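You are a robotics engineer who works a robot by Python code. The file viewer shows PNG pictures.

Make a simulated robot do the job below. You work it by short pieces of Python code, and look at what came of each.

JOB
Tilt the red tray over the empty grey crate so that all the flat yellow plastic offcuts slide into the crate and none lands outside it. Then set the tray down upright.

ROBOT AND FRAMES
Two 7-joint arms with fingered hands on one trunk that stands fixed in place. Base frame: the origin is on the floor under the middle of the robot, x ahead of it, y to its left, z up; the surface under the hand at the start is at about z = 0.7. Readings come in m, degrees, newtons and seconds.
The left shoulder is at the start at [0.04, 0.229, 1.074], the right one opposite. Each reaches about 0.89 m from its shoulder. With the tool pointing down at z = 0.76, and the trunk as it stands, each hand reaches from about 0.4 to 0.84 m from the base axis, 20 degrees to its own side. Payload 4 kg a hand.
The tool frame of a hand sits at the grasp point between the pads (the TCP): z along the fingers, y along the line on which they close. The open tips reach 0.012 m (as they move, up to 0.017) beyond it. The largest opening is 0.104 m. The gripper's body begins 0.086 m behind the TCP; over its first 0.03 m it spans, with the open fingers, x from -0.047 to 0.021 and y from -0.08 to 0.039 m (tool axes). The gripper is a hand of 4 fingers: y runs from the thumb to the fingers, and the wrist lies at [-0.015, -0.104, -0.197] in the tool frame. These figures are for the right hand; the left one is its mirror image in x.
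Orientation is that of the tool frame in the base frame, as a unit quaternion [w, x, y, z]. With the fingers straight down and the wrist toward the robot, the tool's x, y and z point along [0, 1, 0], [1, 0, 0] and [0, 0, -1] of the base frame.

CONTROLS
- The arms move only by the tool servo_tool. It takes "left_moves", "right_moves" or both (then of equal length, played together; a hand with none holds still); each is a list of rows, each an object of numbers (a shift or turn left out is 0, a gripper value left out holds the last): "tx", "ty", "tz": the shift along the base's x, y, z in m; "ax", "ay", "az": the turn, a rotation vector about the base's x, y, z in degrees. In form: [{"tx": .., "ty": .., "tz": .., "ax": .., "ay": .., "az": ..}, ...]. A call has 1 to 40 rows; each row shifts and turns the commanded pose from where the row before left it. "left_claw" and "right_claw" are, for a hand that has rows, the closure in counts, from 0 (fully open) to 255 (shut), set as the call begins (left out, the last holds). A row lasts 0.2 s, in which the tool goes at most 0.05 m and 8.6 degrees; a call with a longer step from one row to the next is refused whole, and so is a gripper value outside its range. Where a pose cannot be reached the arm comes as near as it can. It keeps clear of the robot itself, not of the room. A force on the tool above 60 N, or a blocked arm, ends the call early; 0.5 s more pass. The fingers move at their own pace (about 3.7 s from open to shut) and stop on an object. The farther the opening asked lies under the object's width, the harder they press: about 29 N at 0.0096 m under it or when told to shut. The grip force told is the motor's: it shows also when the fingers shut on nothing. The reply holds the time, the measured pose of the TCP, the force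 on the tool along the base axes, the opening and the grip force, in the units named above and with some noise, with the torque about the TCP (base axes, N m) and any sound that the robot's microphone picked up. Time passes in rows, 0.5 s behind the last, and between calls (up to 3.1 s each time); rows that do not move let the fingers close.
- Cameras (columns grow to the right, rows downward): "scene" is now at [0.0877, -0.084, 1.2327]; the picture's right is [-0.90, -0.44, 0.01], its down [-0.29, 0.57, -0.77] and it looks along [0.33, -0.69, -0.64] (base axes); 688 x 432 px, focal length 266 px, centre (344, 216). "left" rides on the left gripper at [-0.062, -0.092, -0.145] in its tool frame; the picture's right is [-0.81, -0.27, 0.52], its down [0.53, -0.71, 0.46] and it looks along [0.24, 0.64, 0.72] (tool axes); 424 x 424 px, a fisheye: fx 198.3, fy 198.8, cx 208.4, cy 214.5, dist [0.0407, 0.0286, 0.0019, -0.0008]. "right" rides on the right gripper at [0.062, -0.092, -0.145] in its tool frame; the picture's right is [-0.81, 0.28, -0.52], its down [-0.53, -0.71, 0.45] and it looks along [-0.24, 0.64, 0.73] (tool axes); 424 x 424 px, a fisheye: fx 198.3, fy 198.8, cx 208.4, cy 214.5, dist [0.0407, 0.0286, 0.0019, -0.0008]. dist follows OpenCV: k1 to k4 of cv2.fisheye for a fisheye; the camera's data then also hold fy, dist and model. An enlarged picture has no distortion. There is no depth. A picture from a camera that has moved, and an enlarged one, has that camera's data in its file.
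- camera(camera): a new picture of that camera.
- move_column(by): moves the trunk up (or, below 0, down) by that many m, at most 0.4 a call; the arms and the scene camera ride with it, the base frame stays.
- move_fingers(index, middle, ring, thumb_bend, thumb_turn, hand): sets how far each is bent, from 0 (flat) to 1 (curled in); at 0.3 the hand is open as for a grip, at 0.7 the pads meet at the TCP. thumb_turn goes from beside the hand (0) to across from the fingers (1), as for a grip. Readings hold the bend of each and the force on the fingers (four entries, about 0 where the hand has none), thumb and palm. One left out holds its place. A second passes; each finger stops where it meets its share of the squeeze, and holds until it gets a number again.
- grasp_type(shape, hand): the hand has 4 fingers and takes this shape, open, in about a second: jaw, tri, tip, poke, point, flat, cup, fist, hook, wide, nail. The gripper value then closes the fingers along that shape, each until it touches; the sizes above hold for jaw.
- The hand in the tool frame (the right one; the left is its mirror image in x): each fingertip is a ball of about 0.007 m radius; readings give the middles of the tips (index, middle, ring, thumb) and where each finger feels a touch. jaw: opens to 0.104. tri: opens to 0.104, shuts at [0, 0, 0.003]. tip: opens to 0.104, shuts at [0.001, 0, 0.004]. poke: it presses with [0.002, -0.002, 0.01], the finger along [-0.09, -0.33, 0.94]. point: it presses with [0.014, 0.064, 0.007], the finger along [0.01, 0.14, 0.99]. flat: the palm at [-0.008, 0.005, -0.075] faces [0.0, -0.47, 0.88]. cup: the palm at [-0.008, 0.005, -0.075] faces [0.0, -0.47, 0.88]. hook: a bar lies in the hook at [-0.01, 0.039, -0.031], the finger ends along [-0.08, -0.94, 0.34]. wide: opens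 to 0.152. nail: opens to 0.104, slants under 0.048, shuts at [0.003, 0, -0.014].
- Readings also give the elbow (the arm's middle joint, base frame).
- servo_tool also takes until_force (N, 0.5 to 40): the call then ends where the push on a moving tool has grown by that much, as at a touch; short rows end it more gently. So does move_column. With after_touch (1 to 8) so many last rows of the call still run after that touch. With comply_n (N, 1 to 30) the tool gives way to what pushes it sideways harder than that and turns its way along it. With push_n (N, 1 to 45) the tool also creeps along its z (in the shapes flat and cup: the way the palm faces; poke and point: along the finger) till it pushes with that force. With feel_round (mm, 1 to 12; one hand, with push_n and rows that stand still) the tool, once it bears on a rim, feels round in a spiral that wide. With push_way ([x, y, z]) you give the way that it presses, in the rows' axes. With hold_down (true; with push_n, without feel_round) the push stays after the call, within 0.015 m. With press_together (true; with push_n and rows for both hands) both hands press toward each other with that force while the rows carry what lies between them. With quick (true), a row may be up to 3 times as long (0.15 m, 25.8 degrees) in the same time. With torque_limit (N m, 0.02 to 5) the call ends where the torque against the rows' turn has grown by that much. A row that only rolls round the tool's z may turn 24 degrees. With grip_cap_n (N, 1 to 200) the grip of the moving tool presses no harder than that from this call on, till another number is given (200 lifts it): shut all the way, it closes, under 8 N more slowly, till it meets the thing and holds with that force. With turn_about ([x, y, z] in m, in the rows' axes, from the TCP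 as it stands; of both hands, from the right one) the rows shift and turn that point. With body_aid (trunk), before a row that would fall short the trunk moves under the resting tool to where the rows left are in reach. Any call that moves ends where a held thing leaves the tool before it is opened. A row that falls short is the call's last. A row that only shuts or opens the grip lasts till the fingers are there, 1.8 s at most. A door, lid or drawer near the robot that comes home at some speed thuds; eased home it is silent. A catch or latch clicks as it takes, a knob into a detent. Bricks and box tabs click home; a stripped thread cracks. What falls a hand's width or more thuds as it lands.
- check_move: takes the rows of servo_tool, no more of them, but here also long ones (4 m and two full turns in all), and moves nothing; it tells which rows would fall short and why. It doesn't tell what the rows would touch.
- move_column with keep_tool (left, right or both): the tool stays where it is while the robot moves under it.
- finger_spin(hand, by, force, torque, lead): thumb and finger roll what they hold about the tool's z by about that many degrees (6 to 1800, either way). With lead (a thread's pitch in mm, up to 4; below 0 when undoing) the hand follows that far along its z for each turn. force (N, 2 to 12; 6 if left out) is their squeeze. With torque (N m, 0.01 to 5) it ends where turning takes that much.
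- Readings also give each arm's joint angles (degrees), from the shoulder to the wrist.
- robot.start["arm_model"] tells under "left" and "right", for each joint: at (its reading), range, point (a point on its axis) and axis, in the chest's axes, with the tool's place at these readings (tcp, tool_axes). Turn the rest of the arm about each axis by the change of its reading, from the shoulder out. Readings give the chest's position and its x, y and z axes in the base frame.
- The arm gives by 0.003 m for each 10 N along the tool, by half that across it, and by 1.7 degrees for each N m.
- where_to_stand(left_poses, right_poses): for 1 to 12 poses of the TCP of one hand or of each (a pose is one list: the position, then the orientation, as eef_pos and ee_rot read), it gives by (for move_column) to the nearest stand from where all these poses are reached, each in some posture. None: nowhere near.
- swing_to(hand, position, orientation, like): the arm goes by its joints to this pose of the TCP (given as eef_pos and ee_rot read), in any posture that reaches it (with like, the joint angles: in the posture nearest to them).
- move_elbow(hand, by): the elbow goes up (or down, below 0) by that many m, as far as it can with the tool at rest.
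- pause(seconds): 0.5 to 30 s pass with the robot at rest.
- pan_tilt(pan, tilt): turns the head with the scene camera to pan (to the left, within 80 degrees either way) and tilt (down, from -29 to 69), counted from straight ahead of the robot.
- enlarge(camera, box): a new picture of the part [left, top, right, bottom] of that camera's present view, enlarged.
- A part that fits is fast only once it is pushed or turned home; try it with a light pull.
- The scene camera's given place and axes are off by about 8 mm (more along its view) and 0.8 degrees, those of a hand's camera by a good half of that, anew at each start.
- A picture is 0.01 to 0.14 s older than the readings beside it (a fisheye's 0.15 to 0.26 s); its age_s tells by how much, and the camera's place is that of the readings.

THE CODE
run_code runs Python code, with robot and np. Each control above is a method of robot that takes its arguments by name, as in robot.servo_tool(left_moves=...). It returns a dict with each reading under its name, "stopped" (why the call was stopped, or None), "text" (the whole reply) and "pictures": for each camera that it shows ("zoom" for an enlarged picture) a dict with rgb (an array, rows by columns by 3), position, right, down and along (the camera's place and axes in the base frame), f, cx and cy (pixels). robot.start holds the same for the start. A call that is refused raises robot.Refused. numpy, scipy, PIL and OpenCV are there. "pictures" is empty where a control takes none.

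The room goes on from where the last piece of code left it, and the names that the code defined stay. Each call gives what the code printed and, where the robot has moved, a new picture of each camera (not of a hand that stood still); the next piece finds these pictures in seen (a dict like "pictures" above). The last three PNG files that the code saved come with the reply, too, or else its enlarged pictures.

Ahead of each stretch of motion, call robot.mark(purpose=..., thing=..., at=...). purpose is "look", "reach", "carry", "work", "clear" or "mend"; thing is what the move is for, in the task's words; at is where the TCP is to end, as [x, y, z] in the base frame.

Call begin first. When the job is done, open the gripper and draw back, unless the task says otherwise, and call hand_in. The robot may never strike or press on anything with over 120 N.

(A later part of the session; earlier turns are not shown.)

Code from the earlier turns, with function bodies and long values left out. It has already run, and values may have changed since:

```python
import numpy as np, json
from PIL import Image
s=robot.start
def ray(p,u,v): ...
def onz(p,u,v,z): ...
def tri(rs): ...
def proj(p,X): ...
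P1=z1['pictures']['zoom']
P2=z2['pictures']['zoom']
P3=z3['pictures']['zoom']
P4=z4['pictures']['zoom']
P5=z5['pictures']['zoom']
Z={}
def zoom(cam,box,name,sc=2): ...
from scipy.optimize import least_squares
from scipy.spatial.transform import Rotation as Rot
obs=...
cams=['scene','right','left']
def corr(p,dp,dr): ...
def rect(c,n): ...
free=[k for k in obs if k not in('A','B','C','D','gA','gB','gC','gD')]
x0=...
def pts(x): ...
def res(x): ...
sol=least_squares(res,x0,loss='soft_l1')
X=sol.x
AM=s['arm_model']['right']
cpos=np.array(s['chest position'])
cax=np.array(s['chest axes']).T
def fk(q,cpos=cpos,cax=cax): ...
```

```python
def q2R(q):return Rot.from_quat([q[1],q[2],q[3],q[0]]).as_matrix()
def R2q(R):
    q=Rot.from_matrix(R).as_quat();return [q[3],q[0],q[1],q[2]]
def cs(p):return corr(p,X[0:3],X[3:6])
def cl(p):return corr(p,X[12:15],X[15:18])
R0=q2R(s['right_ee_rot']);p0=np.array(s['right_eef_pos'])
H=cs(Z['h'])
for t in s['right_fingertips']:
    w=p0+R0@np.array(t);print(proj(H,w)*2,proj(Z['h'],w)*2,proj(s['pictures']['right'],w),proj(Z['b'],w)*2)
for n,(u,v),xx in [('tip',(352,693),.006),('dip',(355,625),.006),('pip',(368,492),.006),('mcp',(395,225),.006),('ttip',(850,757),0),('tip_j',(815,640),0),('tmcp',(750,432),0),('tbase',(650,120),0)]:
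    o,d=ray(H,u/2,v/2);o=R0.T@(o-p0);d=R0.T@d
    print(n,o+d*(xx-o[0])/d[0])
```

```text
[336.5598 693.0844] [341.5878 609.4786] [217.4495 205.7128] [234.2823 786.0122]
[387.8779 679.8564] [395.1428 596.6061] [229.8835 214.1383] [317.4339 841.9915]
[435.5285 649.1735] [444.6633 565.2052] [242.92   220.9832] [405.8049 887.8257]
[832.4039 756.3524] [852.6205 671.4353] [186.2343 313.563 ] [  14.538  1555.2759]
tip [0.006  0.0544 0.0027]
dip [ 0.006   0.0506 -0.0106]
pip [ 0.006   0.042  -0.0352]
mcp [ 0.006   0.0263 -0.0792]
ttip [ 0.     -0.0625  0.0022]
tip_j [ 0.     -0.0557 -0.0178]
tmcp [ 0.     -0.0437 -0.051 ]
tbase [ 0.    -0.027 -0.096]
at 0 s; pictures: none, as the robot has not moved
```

```python
pf,Rf,_=fk(s['right_joint angles']);toff=Rf.T@(p0-pf);Roff=Rf.T@R0
def FK(q,**k):
    p,R,J=fk(q,**k);return p+R@toff,R@Roff,J
rng=np.array(AM['range'])
def IK(p,R,q0,w=0.002,**k):
    def f(q):
        pp,RR,_=FK(q,**k)
        return np.r_[(pp-p)*10,Rot.from_matrix(RR@R.T).as_rotvec()*2,w*np.radians(q-q0)*10]
    r=least_squares(f,np.clip(q0,rng[:,0]+.1,rng[:,1]-.1),bounds=(rng[:,0],rng[:,1]))
    return r.x,np.linalg.norm(r.fun[:3])/10,np.degrees(np.linalg.norm(r.fun[3:6])/2)
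def Rz(a):return Rot.from_euler('z',a,degrees=True).as_matrix()
def Ry(a):return Rot.from_euler('y',a,degrees=True).as_matrix()
Rdown=np.array([[0,1,0],[1,0,0],[0,0,-1.]]).T
# tray frame: origin rim centre, x long axis away from the robot, z up
tc=X[18:21].copy();tyaw=np.degrees(X[21]);cc=X[24:27].copy();cyaw=np.degrees(X[27])
Rg=Ry(-14)@Rdown;pg=np.array([-0.092,0.008,-0.032])
print(Rg)
def tool_of(pt,Rt):return pt+Rt@pg,Rt@Rg
lip=np.array([0.089,0.064,0])
def pour(L,pdir,phi,th):
    a=np.array([-np.sin(np.radians(phi)),np.cos(np.radians(phi)),0])
    Rt=Rz(pdir-phi)@Rot.from_rotvec(a*np.radians(th)).as_matrix()
    return np.array(L)-Rt@lip,Rt
def rows_of(poses,start):
    out=[];p,R=start
    for pn,Rn in poses:
        d=pn-p;a=np.degrees(Rot.from_matrix(Rn@R.T).as_rotvec())
        out.append(dict(tx=float(d[0]),ty=float(d[1]),tz=float(d[2]),ax=float(a[0]),ay=float(a[1]),az=float(a[2])));p,R=pn,Rn
    return out
G=tool_of(tc,Rz(tyaw));print(G)
keys=[(G[0]+[0,0,.2],G[1]),(G[0]+[0,0,.08],G[1]),G,(G[0]+[0,0,.12],G[1])]
for th,pd,z in[(0,0,.87),(30,0,.85),(60,0,.84),(90,-5,.81),(110,-10,.795),(130,-15,.79),(145,-18,.795)]:
    keys.append(tool_of(*pour([cc[0]-.015,cc[1]-.005,z],pd,50,th)))
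q=np.array(s['right_joint angles'])
for p,R in keys:
    q,e,ea=IK(p,R,q);J=FK(q)[2]
    print(p,q.round(0),round(e,4),round(ea,1),'elbow',J[3].round(2),'wrist',J[5].round(2),round(np.linalg.norm(J[5]-J[1]),3))
print(robot.check_move(right_moves=rows_of(keys,(p0,R0)))['text'])
```

```text
[[ 0.      0.9703  0.2419]
 [ 1.      0.      0.    ]
 [ 0.      0.2419 -0.9703]]
(array([ 0.4432, -0.3689,  0.7222]), array([[ 0.5467,  0.8125,  0.2026],
       [ 0.8373, -0.5304, -0.1323],
       [ 0.    ,  0.2419, -0.9703]]))
[ 0.4432 -0.3689  0.9222] [-22. 119.  16. 144.  47. -77. 114.] 0.0003 0.1 elbow [ 0.13 -0.53  1.22] wrist [ 0.3  -0.29  1.09] 0.263
[ 0.4432 -0.3689  0.8022] [-51. 122.  18. 140.  24. -79. 131.] 0.0 0.0 elbow [ 0.21 -0.52  1.17] wrist [ 0.3  -0.29  0.97] 0.283
[ 0.4432 -0.3689  0.7222] [-66. 133.  15. 133.  15. -78. 148.] 0.0 0.0 elbow [ 0.27 -0.47  1.15] wrist [ 0.3  -0.29  0.89] 0.321
[ 0.4432 -0.3689  0.8422] [-37. 132.   8. 143.  31. -72. 137.] 0.0 0.0 elbow [ 0.2  -0.48  1.24] wrist [ 0.3  -0.29  1.01] 0.27
[ 0.4588 -0.6293  0.838 ] [-21. 127. -24. 113.  31. -42. 130.] 0.0 0.0 elbow [ 0.14 -0.51  1.25] wrist [ 0.34 -0.51  1.01] 0.417
[ 0.4642 -0.6293  0.9019] [-27. 129.  -3.  94.  84. -60.  65.] 0.0 0.0 elbow [ 0.17 -0.5   1.26] wrist [ 0.45 -0.51  1.11] 0.494
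[ 0.5108 -0.6293  0.9619] [-58. 145.  15.  48. 107. -87.  23.] 0.0001 0.0 elbow [ 0.3  -0.42  1.2 ] wrist [ 0.6  -0.51  1.15] 0.628
[ 0.5952 -0.6269  0.9692] [-66. 147.  30.  41.  91. -96.   9.] 0.0688 22.8 elbow [ 0.32 -0.4   1.17] wrist [ 0.63 -0.47  1.13] 0.639
[ 0.6599 -0.6351  0.9556] [-66. 147.  30.  46.  85. -94.  -0.] 0.1263 42.2 elbow [ 0.32 -0.4   1.17] wrist [ 0.63 -0.45  1.11] 0.631
[ 0.7199 -0.6529  0.9326] [-66. 147.  27.  52.  77. -90. -16.] 0.1782 60.2 elbow [ 0.32 -0.4   1.17] wrist [ 0.62 -0.43  1.08] 0.62
[ 0.7564 -0.6689  0.9126] [-66. 147.  23.  58.  69. -86. -35.] 0.2077 70.5 elbow [ 0.32 -0.41  1.17] wrist [ 0.61 -0.43  1.05] 0.608
right hand would fall short: row 8, 9, 10, 11 (row 8: joint 1, 2 at its end (1 is at the shoulder); short by 0.078 m and 28.0 degrees; no clear posture reaches the last pose from here; with body_aid the robot looks for a place from which the rows are in reach)
right fingertips at the last pose, as now bent (base frame): [[0.715, -0.698, 0.88], [0.721, -0.712, 0.888], [0.731, -0.726, 0.892], [0.787, -0.634, 0.947]]
at 0 s; pictures: scene
```

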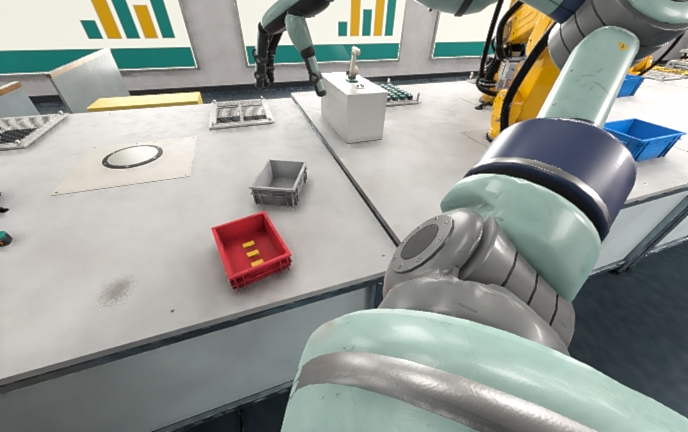

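```python
qn=np.array([10,55,-30,100,40,-30,30.])
def IKn(p,R,q0,qn=qn,**k):
    def f(q):
        pp,RR,_=FK(q,**k)
        return np.r_[(pp-p)*10,Rot.from_matrix(RR@R.T).as_rotvec()*2,0.02*np.radians(q-qn)*np.array([1,1,1,.2,.3,.5,.2])]
    r=least_squares(f,np.clip(q0,rng[:,0]+.1,rng[:,1]-.1),bounds=(rng[:,0],rng[:,1]))
    return r.x,np.linalg.norm(r.fun[:3])/10,np.degrees(np.linalg.norm(r.fun[3:6])/2)
for pdend in(45,60,75):
    keys=[(G[0]+[0,0,.2],G[1]),(G[0]+[0,0,.08],G[1]),G,(G[0]+[0,0,.1],G[1])]
    for th,z in[(0,.86),(30,.85),(60,.83),(90,.80),(110,.795),(130,.79),(145,.795)]:
        pd=17+(pdend-17)*min(th/110,1)
        keys.append(tool_of(*pour([cc[0]-.01,cc[1]-.015,z],pd,50,th)))
    q=np.array(s['right_joint angles'])
    for p,R in keys:
        q,e,ea=IKn(p,R,q);J=FK(q)[2]
        print(p,q.round(0),round(e,4),round(ea,1),'elbow',J[3].round(2),'wrist',J[5].round(2),round(np.linalg.norm(J[5]-J[1]),3),'cam',(p+R@[.062,-.092,-.145]).round(2))
    print(robot.check_move(right_moves=rows_of(keys,(p0,R0)))['text'])
```

```text
[ 0.4432 -0.3689  0.9222] [-22. 120.  15. 144.  47. -76. 115.] 0.0004 0.1 elbow [ 0.13 -0.52  1.23] wrist [ 0.3  -0.29  1.09] 0.263 cam [ 0.37 -0.25  1.04]
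[ 0.4432 -0.3689  0.8022] [-49. 125.  15. 140.  24. -78. 134.] 0.0001 0.0 elbow [ 0.21 -0.51  1.19] wrist [ 0.3  -0.29  0.97] 0.283 cam [ 0.37 -0.25  0.92]
[ 0.4432 -0.3689  0.7222] [-66. 133.  15. 133.  15. -78. 148.] 0.0001 0.0 elbow [ 0.27 -0.47  1.15] wrist [ 0.3  -0.29  0.89] 0.321 cam [ 0.37 -0.25  0.84]
[ 0.4432 -0.3689  0.8222] [-45. 124.  15. 142.  27. -77. 131.] 0.0001 0.0 elbow [ 0.2  -0.51  1.19] wrist [ 0.3  -0.29  0.99] 0.276 cam [ 0.37 -0.25  0.94]
[ 0.4408 -0.6903  0.828 ] [ 17. 109. -51. 102.  32. -23.  90.] 0.0 0.0 elbow [ 0.03 -0.56  1.17] wrist [ 0.29 -0.61  1.  ] 0.465 cam [ 0.37 -0.57  0.95]
[ 0.4404 -0.7128  0.9019] [ 22.  95. -22.  90.  63. -68.  19.] 0.0 0.0 elbow [ 0.06 -0.57  1.1 ] wrist [ 0.37 -0.61  1.11] 0.509 cam [ 0.41 -0.58  1.02]
[ 0.4775 -0.7124  0.9519] [  55.   59.  -19.   74.   16. -106.  -25.] 0.0 0.0 elbow [ 0.21 -0.52  0.99] wrist [ 0.49 -0.57  1.14] 0.563 cam [ 0.48 -0.55  1.04]
[ 0.5327 -0.6837  0.9592] [  62.   41.  -26.   60.  -17. -104.  -47.] 0.0 0.0 elbow [ 0.29 -0.45  0.97] wrist [ 0.58 -0.49  1.08] 0.602 cam [ 0.54 -0.5   0.99]
[ 0.5678 -0.6521  0.9556] [ 61.  33. -29.  52. -34. -99. -54.] 0.0 0.0 elbow [ 0.31 -0.4   0.95] wrist [ 0.62 -0.43  1.01] 0.62 cam [ 0.56 -0.47  0.95]
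[ 0.6055 -0.6143  0.9326] [ 71.  17. -36.  12. -51. -88. -45.] 0.0008 0.3 elbow [ 0.36 -0.31  0.99] wrist [ 0.66 -0.39  0.92] 0.663 cam [ 0.59 -0.44  0.88]
[ 0.6298 -0.5901  0.9126] [ 66.  15. -38.  11. -60. -87. -48.] 0.0142 4.8 elbow [ 0.36 -0.3   0.96] wrist [ 0.65 -0.36  0.85] 0.663 cam [ 0.6  -0.43  0.83]
right hand would fall short: row 9, 10, 11 (row 9: joint 1, 2 at its end (1 is at the shoulder); short by 0.03 m and 13.0 degrees; the last pose is in reach with the trunk moved by -0.2 m; with body_aid the robot looks for a place from which the rows are in reach)
right fingertips at the last pose, as now bent (base frame): [[0.636, -0.637, 0.88], [0.651, -0.639, 0.888], [0.668, -0.637, 0.892], [0.611, -0.545, 0.947]]
[ 0.4432 -0.3689  0.9222] [-22. 120.  15. 144.  47. -76. 115.] 0.0004 0.1 elbow [ 0.13 -0.52  1.23] wrist [ 0.3  -0.29  1.09] 0.263 cam [ 0.37 -0.25  1.04]
[ 0.4432 -0.3689  0.8022] [-49. 125.  15. 140.  24. -78. 134.] 0.0001 0.0 elbow [ 0.21 -0.51  1.19] wrist [ 0.3  -0.29  0.97] 0.283 cam [ 0.37 -0.25  0.92]
[ 0.4432 -0.3689  0.7222] [-66. 133.  15. 133.  15. -78. 148.] 0.0001 0.0 elbow [ 0.27 -0.47  1.15] wrist [ 0.3  -0.29  0.89] 0.321 cam [ 0.37 -0.25  0.84]
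[ 0.4432 -0.3689  0.8222] [-45. 124.  15. 142.  27. -77. 131.] 0.0001 0.0 elbow [ 0.2  -0.51  1.19] wrist [ 0.3  -0.29  0.99] 0.276 cam [ 0.37 -0.25  0.94]
[ 0.4408 -0.6903  0.828 ] [ 17. 109. -51. 102.  32. -23.  90.] 0.0 0.0 elbow [ 0.03 -0.56  1.17] wrist [ 0.29 -0.61  1.  ] 0.465 cam [ 0.37 -0.57  0.95]
[ 0.4388 -0.7259  0.9019] [ 23.  97. -25.  88.  68. -62.  13.] 0.0 0.0 elbow [ 0.05 -0.57  1.11] wrist [ 0.36 -0.63  1.11] 0.518 cam [ 0.4  -0.59  1.02]
[ 0.4748 -0.7334  0.9519] [ 51.  63. -18.  76.  23. -99. -30.] 0.0 0.0 elbow [ 0.18 -0.53  1.  ] wrist [ 0.46 -0.59  1.14] 0.558 cam [ 0.45 -0.57  1.04]
[ 0.5224 -0.7042  0.9592] [  52.   50.  -23.   75.   -6. -100.  -52.] 0.0 0.0 elbow [ 0.24 -0.49  0.96] wrist [ 0.53 -0.5   1.08] 0.56 cam [ 0.49 -0.53  0.99]
[ 0.5464 -0.6695  0.9556] [ 46.  45. -25.  79. -23. -96. -61.] 0.0 0.0 elbow [ 0.24 -0.47  0.92] wrist [ 0.54 -0.44  1.01] 0.548 cam [ 0.49 -0.5   0.95]
[ 0.5731 -0.6232  0.9326] [ 44.  36. -29.  69. -46. -93. -64.] 0.0 0.0 elbow [ 0.26 -0.42  0.89] wrist [ 0.57 -0.39  0.92] 0.578 cam [ 0.51 -0.46  0.88]
[ 0.5902 -0.5935  0.9126] [ 43.  30. -32.  58. -60. -90. -63.] 0.0 0.0 elbow [ 0.27 -0.39  0.87] wrist [ 0.58 -0.37  0.84] 0.607 cam [ 0.52 -0.44  0.83]
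right hand would fall short: row 10, 11 (row 10: joint 1, 2 at its end (1 is at the shoulder); short by 0.034 m and 12.0 degrees; another posture of the arm reaches the last pose; with body_aid the robot looks for a place from which the rows are in reach)
right fingertips at the last pose, as now bent (base frame): [[0.608, -0.637, 0.88], [0.623, -0.635, 0.888], [0.639, -0.628, 0.892], [0.56, -0.554, 0.947]]
[ 0.4432 -0.3689  0.9222] [-22. 120.  15. 144.  47. -76. 115.] 0.0004 0.1 elbow [ 0.13 -0.52  1.23] wrist [ 0.3  -0.29  1.09] 0.263 cam [ 0.37 -0.25  1.04]
[ 0.4432 -0.3689  0.8022] [-49. 125.  15. 140.  24. -78. 134.] 0.0001 0.0 elbow [ 0.21 -0.51  1.19] wrist [ 0.3  -0.29  0.97] 0.283 cam [ 0.37 -0.25  0.92]
[ 0.4432 -0.3689  0.7222] [-66. 133.  15. 133.  15. -78. 148.] 0.0001 0.0 elbow [ 0.27 -0.47  1.15] wrist [ 0.3  -0.29  0.89] 0.321 cam [ 0.37 -0.25  0.84]
[ 0.4432 -0.3689  0.8222] [-45. 124.  15. 142.  27. -77. 131.] 0.0001 0.0 elbow [ 0.2  -0.51  1.19] wrist [ 0.3  -0.29  0.99] 0.276 cam [ 0.37 -0.25  0.94]
[ 0.4408 -0.6903  0.828 ] [ 17. 109. -51. 102.  32. -23.  90.] 0.0 0.0 elbow [ 0.03 -0.56  1.17] wrist [ 0.29 -0.61  1.  ] 0.465 cam [ 0.37 -0.57  0.95]
[ 0.4381 -0.7391  0.9019] [ 23.  98. -27.  85.  72. -58.   6.] 0.0 0.0 elbow [ 0.05 -0.57  1.12] wrist [ 0.36 -0.65  1.11] 0.528 cam [ 0.39 -0.61  1.02]
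[ 0.4751 -0.7546  0.9519] [ 48.  68. -16.  76.  30. -92. -37.] 0.0 0.0 elbow [ 0.16 -0.54  1.  ] wrist [ 0.44 -0.61  1.14] 0.559 cam [ 0.43 -0.6   1.04]
[ 0.5167 -0.7265  0.9592] [ 44.  60. -20.  84.   7. -91. -55.] 0.0 0.0 elbow [ 0.19 -0.52  0.96] wrist [ 0.48 -0.52  1.08] 0.531 cam [ 0.45 -0.56  0.99]
[ 0.5302 -0.6918  0.9556] [ 33.  60. -21.  94.  -8. -86. -59.] 0.0 0.0 elbow [ 0.16 -0.52  0.94] wrist [ 0.47 -0.47  1.01] 0.494 cam [ 0.43 -0.54  0.95]
[ 0.5441 -0.6402  0.9326] [ 28.  50. -26.  92. -35. -86. -63.] 0.0 0.0 elbow [ 0.18 -0.48  0.88] wrist [ 0.48 -0.41  0.92] 0.504 cam [ 0.44 -0.5   0.88]
[ 0.5529 -0.6071  0.9126] [ 26.  44. -29.  85. -53. -83. -63.] 0.0 0.0 elbow [ 0.18 -0.46  0.85] wrist [ 0.49 -0.39  0.84] 0.529 cam [ 0.45 -0.48  0.83]
right hand would fall short: row 11 (row 11: joint 1, 2 at its end (1 is at the shoulder); short by 0.034 m and 13.0 degrees; another posture of the arm reaches the last pose; with body_aid the robot looks for a place from which the rows are in reach)
right fingertips at the last pose, as now bent (base frame): [[0.582, -0.644, 0.88], [0.596, -0.638, 0.888], [0.609, -0.627, 0.892], [0.514, -0.576, 0.947]]
at 0 s; pictures: scene
```

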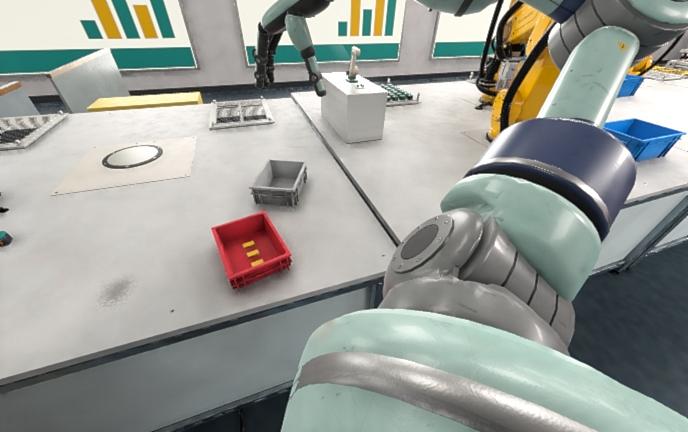

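```python
def swivel(J):
    S,E,W=J[1],J[3],J[5];n=(W-S)/np.linalg.norm(W-S)
    d=np.array([0,0,-1.]);d-=n*(d@n);d/=np.linalg.norm(d);o=np.cross(d,n)
    return np.degrees(np.arctan2((E-S)@o,(E-S)@d))
def IKs(p,R,q0,sw,**k):
    def f(q):
        pp,RR,J=FK(q,**k)
        return np.r_[(pp-p)*10,Rot.from_matrix(RR@R.T).as_rotvec()*2,0.3*np.radians(swivel(J)-sw)]
    r=least_squares(f,np.clip(q0,rng[:,0]+.1,rng[:,1]-.1),bounds=(rng[:,0],rng[:,1]))
    return r.x,np.linalg.norm(r.fun[:3])/10,np.degrees(np.linalg.norm(r.fun[3:6])/2)
print('start swivel',swivel(FK(s['right_joint angles'])[2]))
E=tool_of(*pour([cc[0]-.01,cc[1]-.015,.79],75,50,135))
for dz in(0,.1):
  for nm,(p,R) in(('grasp',G),('pour',E)):
    q=qn.copy()
    for sw in(20,40,60,80,100,120):
        k=dict(cpos=cpos+[0,0,dz])
        q,e,ea=IKs(p,R,q,sw,**k);J=FK(q,**k)[2]
        print(dz,nm,sw,q.round(0),round(e,4),round(ea,1),'elbow',J[3].round(2),'wrist',J[5].round(2))
```

```text
start swivel 93.45481661534002
0 grasp 20 [ -9.  16.   4. 133. -13. -81.  35.] 0.0 0.0 elbow [ 0.02 -0.32  0.74] wrist [ 0.3  -0.29  0.89]
0 grasp 40 [ -9.  33.  -6. 133.  -9. -85.  54.] 0.0 0.0 elbow [ 0.02 -0.42  0.78] wrist [ 0.3  -0.29  0.89]
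0 grasp 60 [ -4.  51. -19. 133.  -4. -87.  73.] 0.0 0.0 elbow [ 0.05 -0.49  0.85] wrist [ 0.3  -0.29  0.89]
0 grasp 80 [ 13.  66. -43. 133.   2. -87.  92.] 0.0 0.0 elbow [ 0.1  -0.53  0.92] wrist [ 0.3  -0.29  0.89]
0 grasp 100 [ 60.  72. -97. 133.   7. -86. 110.] 0.0 0.0 elbow [ 0.15 -0.55  1.01] wrist [ 0.3  -0.29  0.89]
0 grasp 120 [ 101.   63. -144.  133.   12.  -82.  129.] 0.0 0.0 elbow [ 0.21 -0.53  1.08] wrist [ 0.3  -0.29  0.89]
0 pour 20 [ 22.  22.   5.  90. -63. -63. -81.] 0.0 0.0 elbow [ 0.19 -0.36  0.79] wrist [ 0.48 -0.4   0.89]
0 pour 40 [ 22.  36. -10.  90. -52. -75. -73.] 0.0 0.0 elbow [ 0.18 -0.43  0.83] wrist [ 0.48 -0.4   0.89]
0 pour 60 [ 28.  49. -29.  90. -40. -86. -62.] 0.0 0.0 elbow [ 0.18 -0.48  0.88] wrist [ 0.48 -0.4   0.89]
0 pour 80 [ 44.  59. -56.  90. -27. -94. -50.] 0.0 0.0 elbow [ 0.19 -0.51  0.94] wrist [ 0.48 -0.4   0.89]
0 pour 100 [ 70.  62. -94.  90. -11. -99. -36.] 0.0 0.0 elbow [ 0.22 -0.52  1.01] wrist [ 0.48 -0.4   0.89]
0 pour 120 [  95.   57. -130.   90.    5.  -99.  -21.] 0.0 0.0 elbow [ 0.25 -0.51  1.07] wrist [ 0.48 -0.4   0.89]
0.1 grasp 20 [-15.  13.   2. 119. -19. -63.  42.] 0.0 0.0 elbow [-0.02 -0.31  0.84] wrist [ 0.3  -0.29  0.89]
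0.1 grasp 40 [-14.  30. -10. 119. -18. -69.  61.] 0.0 0.0 elbow [-0.   -0.4   0.88] wrist [ 0.3  -0.29  0.89]
0.1 grasp 60 [ -8.  46. -25. 119. -14. -74.  79.] 0.0 0.0 elbow [ 0.03 -0.47  0.92] wrist [ 0.3  -0.29  0.89]
0.1 grasp 80 [  9.  59. -49. 119. -10. -78.  97.] 0.0 0.0 elbow [ 0.09 -0.51  0.98] wrist [ 0.3  -0.29  0.89]
0.1 grasp 100 [ 42.  65. -90. 119.  -4. -80. 115.] 0.0 0.0 elbow [ 0.16 -0.53  1.05] wrist [ 0.3  -0.29  0.89]
0.1 grasp 120 [  75.   59. -131.  119.    2.  -80.  133.] 0.0 0.0 elbow [ 0.23 -0.51  1.1 ] wrist [ 0.3  -0.29  0.89]
0.1 pour 20 [ 19.  20.   4.  77. -74. -59. -63.] 0.0 0.0 elbow [ 0.17 -0.35  0.88] wrist [ 0.48 -0.4   0.89]
0.1 pour 40 [ 20.  31. -12.  77. -61. -71. -58.] 0.0 0.0 elbow [ 0.17 -0.4   0.91] wrist [ 0.48 -0.4   0.89]
0.1 pour 60 [ 25.  42. -32.  77. -47. -82. -50.] 0.0 0.0 elbow [ 0.18 -0.45  0.95] wrist [ 0.48 -0.4   0.89]
0.1 pour 80 [ 37.  51. -57.  77. -33. -90. -40.] 0.0 0.0 elbow [ 0.2  -0.48  1.  ] wrist [ 0.48 -0.4   0.89]
0.1 pour 100 [ 56.  55. -88.  77. -17. -95. -28.] 0.0 0.0 elbow [ 0.23 -0.49  1.05] wrist [ 0.48 -0.4   0.89]
0.1 pour 120 [  75.   52. -120.   77.   -0.  -97.  -15.] 0.0 0.0 elbow [ 0.26 -0.48  1.1 ] wrist [ 0.48 -0.4   0.89]
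at 0 s; pictures: none, as the robot has not moved
```

```python
PG=(G[0]+[0,0,.09],G[1])
qa=np.array(s['right_joint angles'])
for sw in(55,65):
    qb,e,ea=IKs(*PG,np.array([-4,51,-19,133,-4,-87,73.]),sw);print(qb.round(1),e,ea)
    for t in np.linspace(0,1,11):
        p,R,J=FK(qa+(qb-qa)*t);print(p.round(3),'el',J[3].round(2),'wr',J[5].round(2),'cam',(p+R@[.062,-.092,-.145]).round(2))
S=cs(s['pictures']['scene'])
print('table edge',[onz(S,u,v,.694) for u,v in[(0,380),(200,322),(380,273)]])
```

```text
[   4.    50.6  -11.1  141.     7.  -100.3   64.6] 3.1190154432270457e-15 2.869016128115037e-13
[ 0.377 -0.473  1.132] el [-0.04 -0.53  1.23] wr [ 0.25 -0.49  1.33] cam [ 0.28 -0.41  1.28]
[ 0.392 -0.479  1.075] el [-0.01 -0.55  1.2 ] wr [ 0.29 -0.48  1.29] cam [ 0.31 -0.41  1.22]
[ 0.405 -0.48   1.023] el [ 0.02 -0.56  1.17] wr [ 0.31 -0.47  1.24] cam [ 0.34 -0.4   1.17]
[ 0.417 -0.476  0.976] el [ 0.04 -0.57  1.14] wr [ 0.33 -0.45  1.19] cam [ 0.35 -0.39  1.12]
[ 0.429 -0.468  0.935] el [ 0.06 -0.57  1.1 ] wr [ 0.34 -0.43  1.15] cam [ 0.37 -0.37  1.08]
[ 0.438 -0.455  0.899] el [ 0.08 -0.57  1.06] wr [ 0.34 -0.41  1.11] cam [ 0.37 -0.35  1.03]
[ 0.446 -0.439  0.869] el [ 0.09 -0.57  1.01] wr [ 0.34 -0.38  1.07] cam [ 0.38 -0.33  1.  ]
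[ 0.451 -0.42   0.845] el [ 0.1  -0.55  0.97] wr [ 0.34 -0.36  1.04] cam [ 0.38 -0.31  0.97]
[ 0.453 -0.401  0.828] el [ 0.1  -0.54  0.93] wr [ 0.33 -0.34  1.02] cam [ 0.38 -0.29  0.95]
[ 0.45  -0.384  0.817] el [ 0.09 -0.52  0.89] wr [ 0.31 -0.31  1.  ] cam [ 0.38 -0.27  0.94]
[ 0.443 -0.369  0.812] el [ 0.09 -0.49  0.85] wr [ 0.3  -0.29  0.98] cam [ 0.37 -0.25  0.93]
[  8.   59.3 -18.7 141.   11.  -98.8  74.3] 1.1822983872852734e-13 1.987529813658151e-11
[ 0.377 -0.473  1.132] el [-0.04 -0.53  1.23] wr [ 0.25 -0.49  1.33] cam [ 0.28 -0.41  1.28]
[ 0.389 -0.481  1.076] el [-0.02 -0.54  1.21] wr [ 0.28 -0.48  1.29] cam [ 0.31 -0.41  1.22]
[ 0.399 -0.485  1.025] el [ 0.01 -0.56  1.18] wr [ 0.31 -0.47  1.24] cam [ 0.33 -0.4   1.17]
[ 0.409 -0.484  0.978] el [ 0.03 -0.57  1.15] wr [ 0.33 -0.45  1.2 ] cam [ 0.35 -0.39  1.12]
[ 0.418 -0.478  0.937] el [ 0.05 -0.57  1.12] wr [ 0.34 -0.43  1.15] cam [ 0.36 -0.38  1.08]
[ 0.426 -0.468  0.901] el [ 0.07 -0.57  1.08] wr [ 0.34 -0.41  1.11] cam [ 0.37 -0.36  1.04]
[ 0.434 -0.453  0.87 ] el [ 0.08 -0.57  1.04] wr [ 0.34 -0.39  1.08] cam [ 0.38 -0.34  1.  ]
[ 0.44  -0.434  0.846] el [ 0.09 -0.56  1.01] wr [ 0.33 -0.36  1.05] cam [ 0.38 -0.32  0.97]
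[ 0.444 -0.413  0.828] el [ 0.1  -0.55  0.97] wr [ 0.32 -0.34  1.02] cam [ 0.38 -0.29  0.95]
[ 0.445 -0.39   0.817] el [ 0.1  -0.54  0.93] wr [ 0.31 -0.31  1.  ] cam [ 0.38 -0.27  0.94]
[ 0.443 -0.369  0.812] el [ 0.09 -0.52  0.9 ] wr [ 0.3  -0.29  0.98] cam [ 0.37 -0.25  0.93]
table edge [array([0.7256, 0.0175, 0.694 ]), array([ 0.4912, -0.2219,  0.694 ]), array([ 0.1827, -0.5232,  0.694 ])]
at 0 s; pictures: none, as the robot has not moved
```

```python
PG=(G[0]+[0,0,.095],G[1])
qb,e,ea=IKs(*PG,np.array([-4,51,-19,133,-4,-87,73.]),60)
robot.mark(purpose='reach',thing='red tray',at=[float(v) for v in G[0]])
r=robot.swing_to(hand='right',position=[float(v) for v in PG[0]],orientation=[float(v) for v in R2q(PG[1])],like=[float(v) for v in qb])
def show(r):
    print('stopped:',r['stopped']);print('\n'.join(l for l in r['text'].split('\n') if not l.startswith('left_')))
show(r)
```

```text
stopped: None
time: 4.0
right_eef_pos: [0.4436, -0.3693, 0.817]
right_ee_rot: [0.106, 0.873, 0.473, 0.06]
right_contact_force: [-1.3, 0.3, 0.0]
right_wrist_torque: [0.02, -0.03, 0.0]
right_grip_width: 0.1036
right_grip_force: 0.1
right_shape: jaw
right_bend: [0.3, 0.3, 0.3, 0.3, 0.97]
right_finger forces: [0.1, 0.0, 0.0, 0.0, 0.1, 0.0]
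right_fingertips: [[0.0063, 0.0583, 0.0031], [-0.0115, 0.0592, 0.0039], [-0.0283, 0.0588, 0.0007], [0.0003, -0.0587, 0.0025]]
right_joint angles: [6.6, 60.6, -14.7, 140.8, 13.7, -97.3, 73.5]
right_elbow: [0.0888, -0.5263, 0.9053]
trunk travel left (down, up): [-0.279, 0.228]
chest position: [0.0144, -0.0001, 1.0741]
chest axes: [[0.9999, 0.0001, -0.0134], [-0.0001, 1.0, 0.0001], [0.0134, -0.0001, 0.9999]]
head pan, tilt: [-63.9, 39.4]
at 4 s; pictures: scene, right
```

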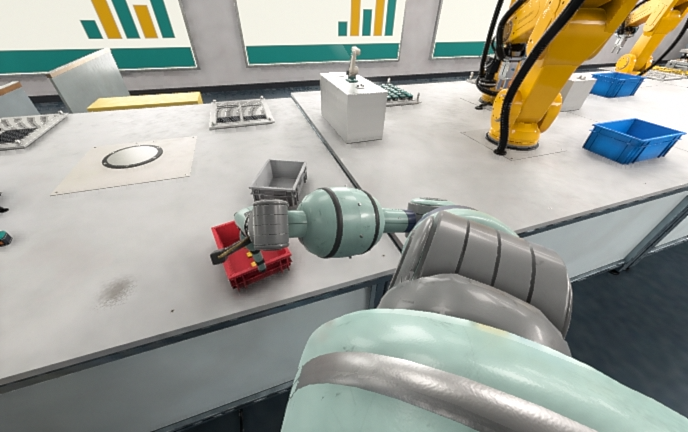

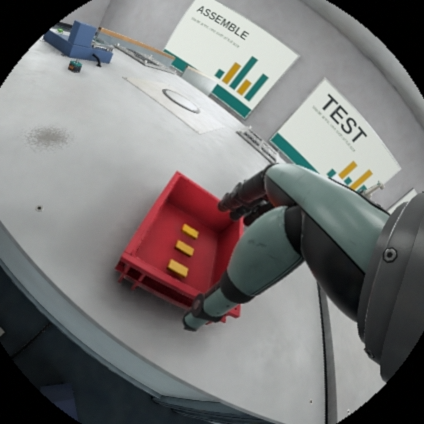

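```python
P6=zoom('right',[95,155,275,335],'e')
P7=zoom('right',[15,185,65,235],'f')
def cur(r):return np.array(r['right_eef_pos']),q2R(r['right_ee_rot'])
def cr(p,R):
    M=R@R0.T;return corr(p,M@X[6:9],M@X[9:12])
pc,Rc=cur(r);PP=pts(X)
for k in['A','B','C','D','r1','r2','y1','y2']:print(k,proj(cr(P6,Rc),PP[k])*2)
print(proj(cr(P7,Rc),PP['s0'])*2)
for pdend in(60,75):
    keys=[G,(G[0]+[0,0,.1],G[1])]
    for th,z in[(0,.86),(30,.85),(60,.83),(90,.80),(110,.795),(130,.79),(150,.795)]:
        pd=17+(pdend-17)*min(th/110,1)
        keys.append(tool_of(*pour([cc[0]-.01,cc[1]-.015,z],pd,50,th)))
    keys=keys+keys[::-1][1:]
    print(robot.check_move(right_moves=rows_of(keys,PG))['text'])
```

```text
A [417.8791  92.5578]
B [676.5494 270.8492]
C [666.7444 679.2563]
D [184.5165 426.7508]
r1 [162.4547 542.6061]
r2 [524.8685 716.1473]
y1 [471.8828 325.849 ]
y2 [449.4237 391.4285]
[483.1083 402.9362]
every row is in reach
right fingertips at the last pose, as now bent (base frame): [[0.494, -0.395, 0.733], [0.486, -0.41, 0.733], [0.476, -0.424, 0.736], [0.396, -0.338, 0.706]]
every row is in reach
right fingertips at the last pose, as now bent (base frame): [[0.494, -0.395, 0.733], [0.486, -0.41, 0.733], [0.476, -0.424, 0.736], [0.396, -0.338, 0.706]]
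at 4 s; pictures: scene, e.png, f.png
```

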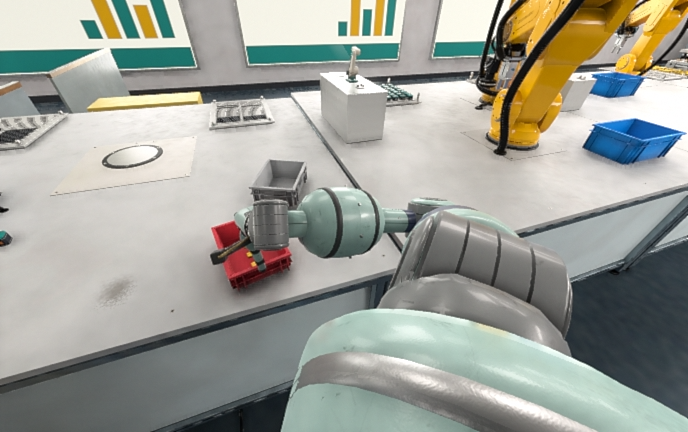

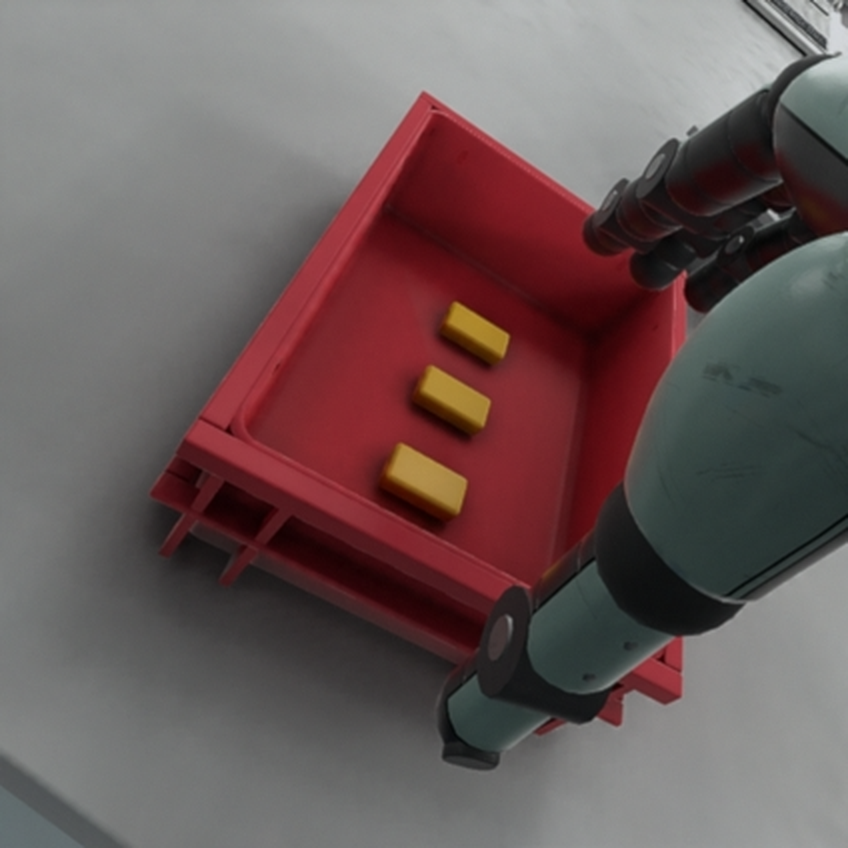

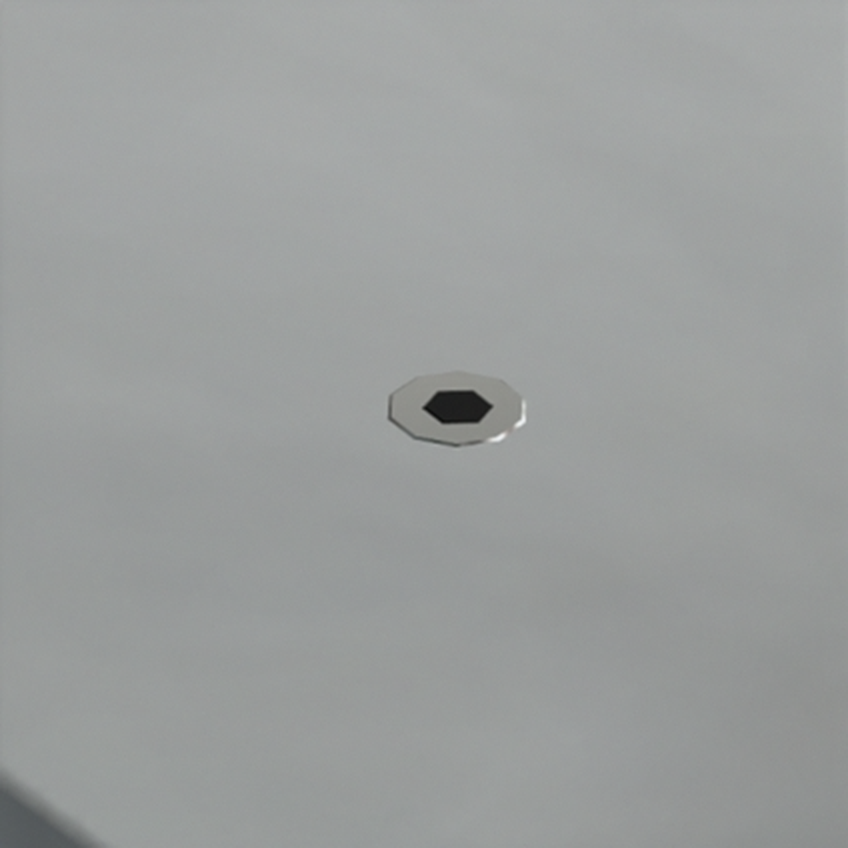

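```python
RC={id(P6):Rc,id(P7):Rc}
for k,(u,v) in dict(A=(423,91),D=(187,439),C=(681,695),r1=(164,555),r2=(541,733),y1=(477,329),y2=(454,396)).items():obs[k].append(('right',P6,u,v,2))
obs['s0'].append(('right',P7,457,407,2))
def res(x):
    r=[];P=pts(x)
    for i,c in enumerate(cams):
        f=1 if i==0 else .55
        r+=list(x[6*i:6*i+3]/(.006*f))+list(x[6*i+3:6*i+6]/(np.radians(.6)*f))
    for k in obs:
        for c,p,u,v,s_ in obs[k]:
            i=cams.index(c);M=RC[id(p)]@R0.T if id(p) in RC else np.eye(3)
            q=corr(p,M@x[6*i:6*i+3],M@x[6*i+3:6*i+6])
            r+=list((proj(q,P[k])-np.array([u,v])/s_)/max(.8,p['f']*.0012))
    for k in('p2','p3','p4','p5'):r.append((P[k][2]-P['p1'][2])/.0005)
    r.append((P['p1'][2]-P['s0'][2]-.004)/.002)
    for k in('r1','r2','r3','r4'):r.append((P[k][2]-P['s0'][2]-.003)/.005)
    return np.array(r)
sol=least_squares(res,X,loss='soft_l1');X=sol.x
print(X[:18].reshape(3,6));print('tray',X[18:24],np.degrees(X[21]));print('crate',X[24:30],np.degrees(X[27]))
for k,v in pts(X).items():print(k,v)
print(np.abs(res(X)).max(),np.sqrt((res(X)**2).mean()))
```

```text
[[ 0.0011  0.0092  0.0068 -0.0164 -0.0038 -0.0093]
 [ 0.0029  0.0068 -0.0087  0.0013  0.0026  0.0057]
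 [-0.0009 -0.0011  0.0001  0.0052  0.0092  0.0047]]
tray [ 0.5154 -0.4182  0.7586 -0.5755  0.1983  0.1486] -32.97309601386112
crate [ 0.6314 -0.7141  0.7741 -1.2232  0.1967  0.1487] -70.08453456661827
s0 [ 0.5654 -0.2093  0.7001]
p1 [ 1.3268 -0.345   0.704 ]
p2 [ 1.0339 -0.6345  0.704 ]
p3 [ 1.6012 -0.6175  0.704 ]
p4 [ 1.3089 -0.9076  0.704 ]
p5 [ 1.4331 -0.7843  0.704 ]
y1 [ 0.549  -0.4395  0.7108]
y2 [ 0.515  -0.4178  0.7108]
r1 [ 0.4673 -0.312   0.7027]
r2 [ 0.3983 -0.4174  0.7048]
r3 [ 0.659  -0.6017  0.7033]
r4 [ 0.5407 -0.6455  0.7021]
A [ 0.639  -0.4099  0.7586]
B [ 0.5581 -0.5345  0.7586]
C [ 0.3918 -0.4266  0.7586]
D [ 0.4727 -0.3019  0.7586]
gA [ 0.6679 -0.5963  0.7741]
gB [ 0.528  -0.6469  0.7741]
gC [ 0.595  -0.8319  0.7741]
gD [ 0.7349 -0.7812  0.7741]
2.648491613617248 0.590456239205992
at 4 s; pictures: none, as the robot has not moved
```

```python
tc=X[18:21].copy();tyaw=np.degrees(X[21]);cc=np.array([.633,-.720,.773]);cyaw=-70.1
pg=np.array([-0.091,0.008,-0.033])
G=tool_of(tc,Rz(tyaw));print(G[0])
def lerp(a,b,t):
    return a[0]+(b[0]-a[0])*t,Rot.from_rotvec(Rot.from_matrix(b[1]@a[1].T).as_rotvec()*t).as_matrix()@a[1]
def ease(t):return t*t*(3-2*t)
cmd=PG
def go(poses,**k):
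    global cmd,r
    r=robot.servo_tool(right_moves=rows_of(poses,cmd),**k)
    cmd=poses[-1] if not r['stopped'] else cur(r)
    show(r);print('err',cur(r)[0]-cmd[0],np.degrees(Rot.from_matrix(cur(r)[1]@cmd[1].T).as_rotvec()))
robot.mark(purpose='reach',thing='red tray',at=[float(v) for v in G[0]])
go([lerp(PG,G,ease(i/9)) for i in range(1,10)],right_claw=155)
P8=zoom('right',[95,155,295,355],'e')
P9=zoom('left',[344,170,424,290],'f')
```

```text
[ 0.4434 -0.362   0.7256]
stopped: None
time: 6.2
right_eef_pos: [0.4424, -0.3621, 0.7268]
right_ee_rot: [0.105, 0.873, 0.473, 0.059]
right_contact_force: [0.0, 0.7, 0.6]
right_wrist_torque: [-0.03, -0.03, 0.01]
right_grip_width: 0.0388
right_grip_force: 0.0
right_shape: jaw
right_bend: [0.55, 0.55, 0.54, 0.55, 1.0]
right_finger forces: [0.0, 0.1, 0.0, 0.0, 0.1, 0.0]
right_fingertips: [[0.0067, 0.027, 0.0041], [-0.0107, 0.0264, 0.0042], [-0.0272, 0.0284, 0.0007], [0.0, -0.0277, 0.0026]]
right_joint angles: [-1.1, 55.5, -21.7, 133.3, -0.3, -87.1, 77.1]
right_elbow: [0.0645, -0.5071, 0.8683]
right joints allow a turn about the tool's z of: [70.0, -70.0]
trunk travel left (down, up): [-0.279, 0.228]
chest position: [0.0145, 0.0, 1.0741]
chest axes: [[0.9999, 0.0001, -0.0135], [-0.0001, 1.0, 0.0], [0.0135, 0.0, 0.9999]]
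head pan, tilt: [-63.9, 39.4]
err [-0.001  -0.0001  0.0012] [ 0.269   0.0267 -0.1025]
at 6 s; pictures: scene, right, e.png, f.png
```

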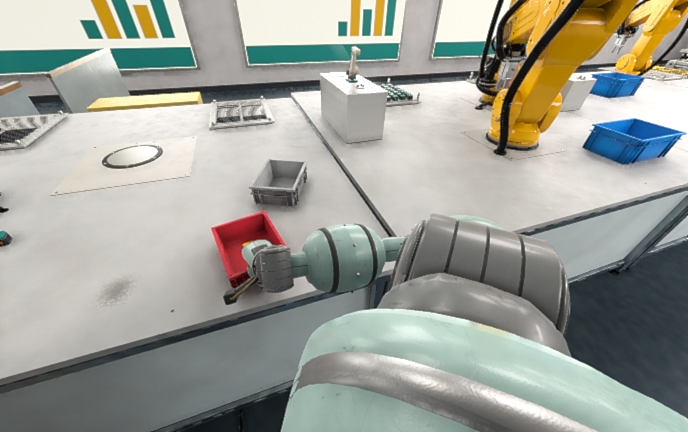

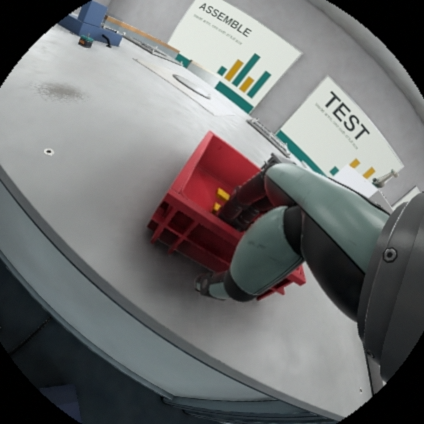

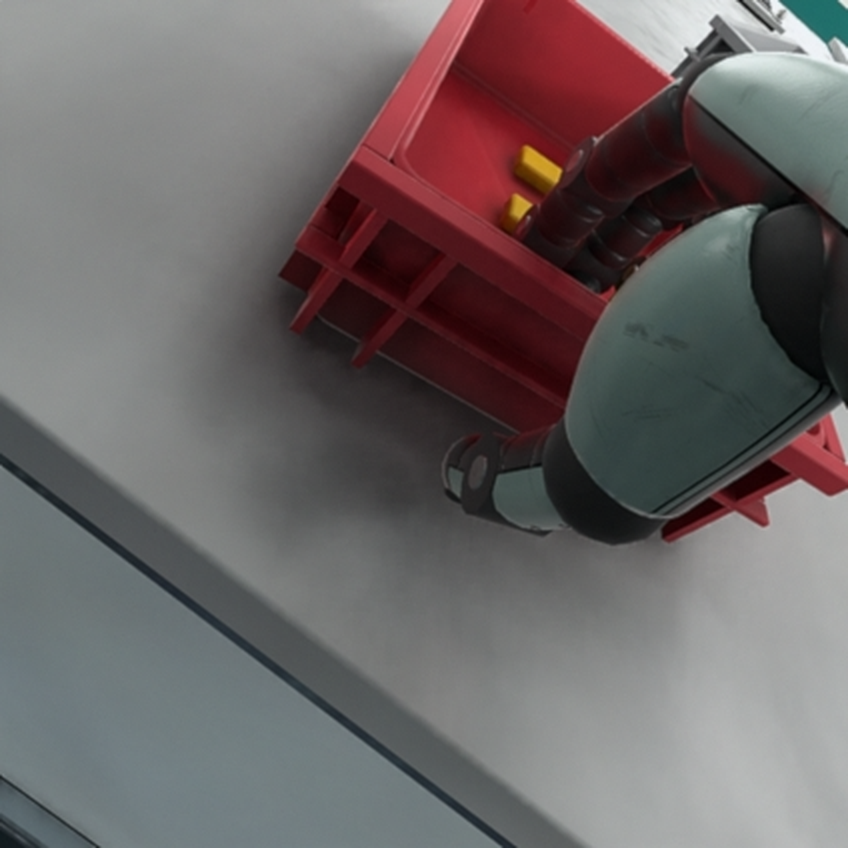

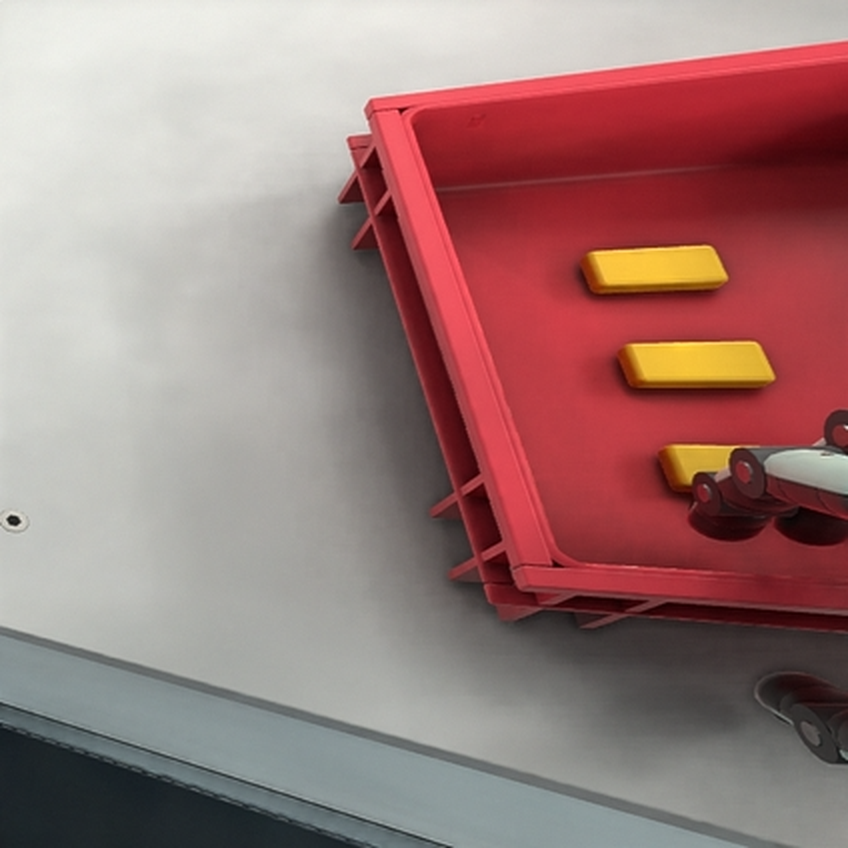

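```python
go([G,G],right_claw=255)
P8=zoom('right',[115,115,315,315],'e')
P9=zoom('left',[344,170,424,290],'f')
P10=zoom('scene',[195,195,310,300],'g')
```

```text
stopped: None
time: 8.4
right_eef_pos: [0.4423, -0.3622, 0.7265]
right_ee_rot: [0.107, 0.872, 0.473, 0.059]
right_contact_force: [0.8, 0.0, 0.3]
right_mean force: [0.34, -0.02, 0.21]
right_wrist_torque: [0.01, 0.04, 0.02]
right_grip_width: 0.0
right_grip_force: 29.0
right_shape: jaw
right_bend: [0.69, 0.7, 0.71, 0.71, 1.0]
right_finger forces: [16.8, 7.8, 2.6, 0.0, 27.1, 0.0]
right_fingertips: [[0.0065, 0.0063, 0.0051], [-0.009, 0.0059, 0.0036], [-0.0273, 0.0035, -0.0008], [0.0006, -0.0049, 0.0029]]
right_touch: [[0.007, 0.0026, 0.0033], [-0.0096, 0.0007, 0.0032], [-0.0269, -0.0015, -0.0012], [0.0015, -0.0004, 0.0029]]
right_joint angles: [-1.1, 55.5, -21.8, 133.3, -0.3, -87.1, 77.1]
right_elbow: [0.063, -0.5062, 0.8681]
right joints allow a turn about the tool's z of: [70.0, -70.0]
trunk travel left (down, up): [-0.279, 0.228]
chest position: [0.0145, -0.0001, 1.0741]
chest axes: [[0.9999, 0.0, -0.0135], [0.0, 1.0, 0.0001], [0.0135, -0.0001, 0.9999]]
head pan, tilt: [-63.9, 39.4]
err [-0.0011 -0.0002  0.0009] [ 0.0569 -0.0886 -0.0615]
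at 8 s; pictures: scene, right, e.png, f.png, g.png
```

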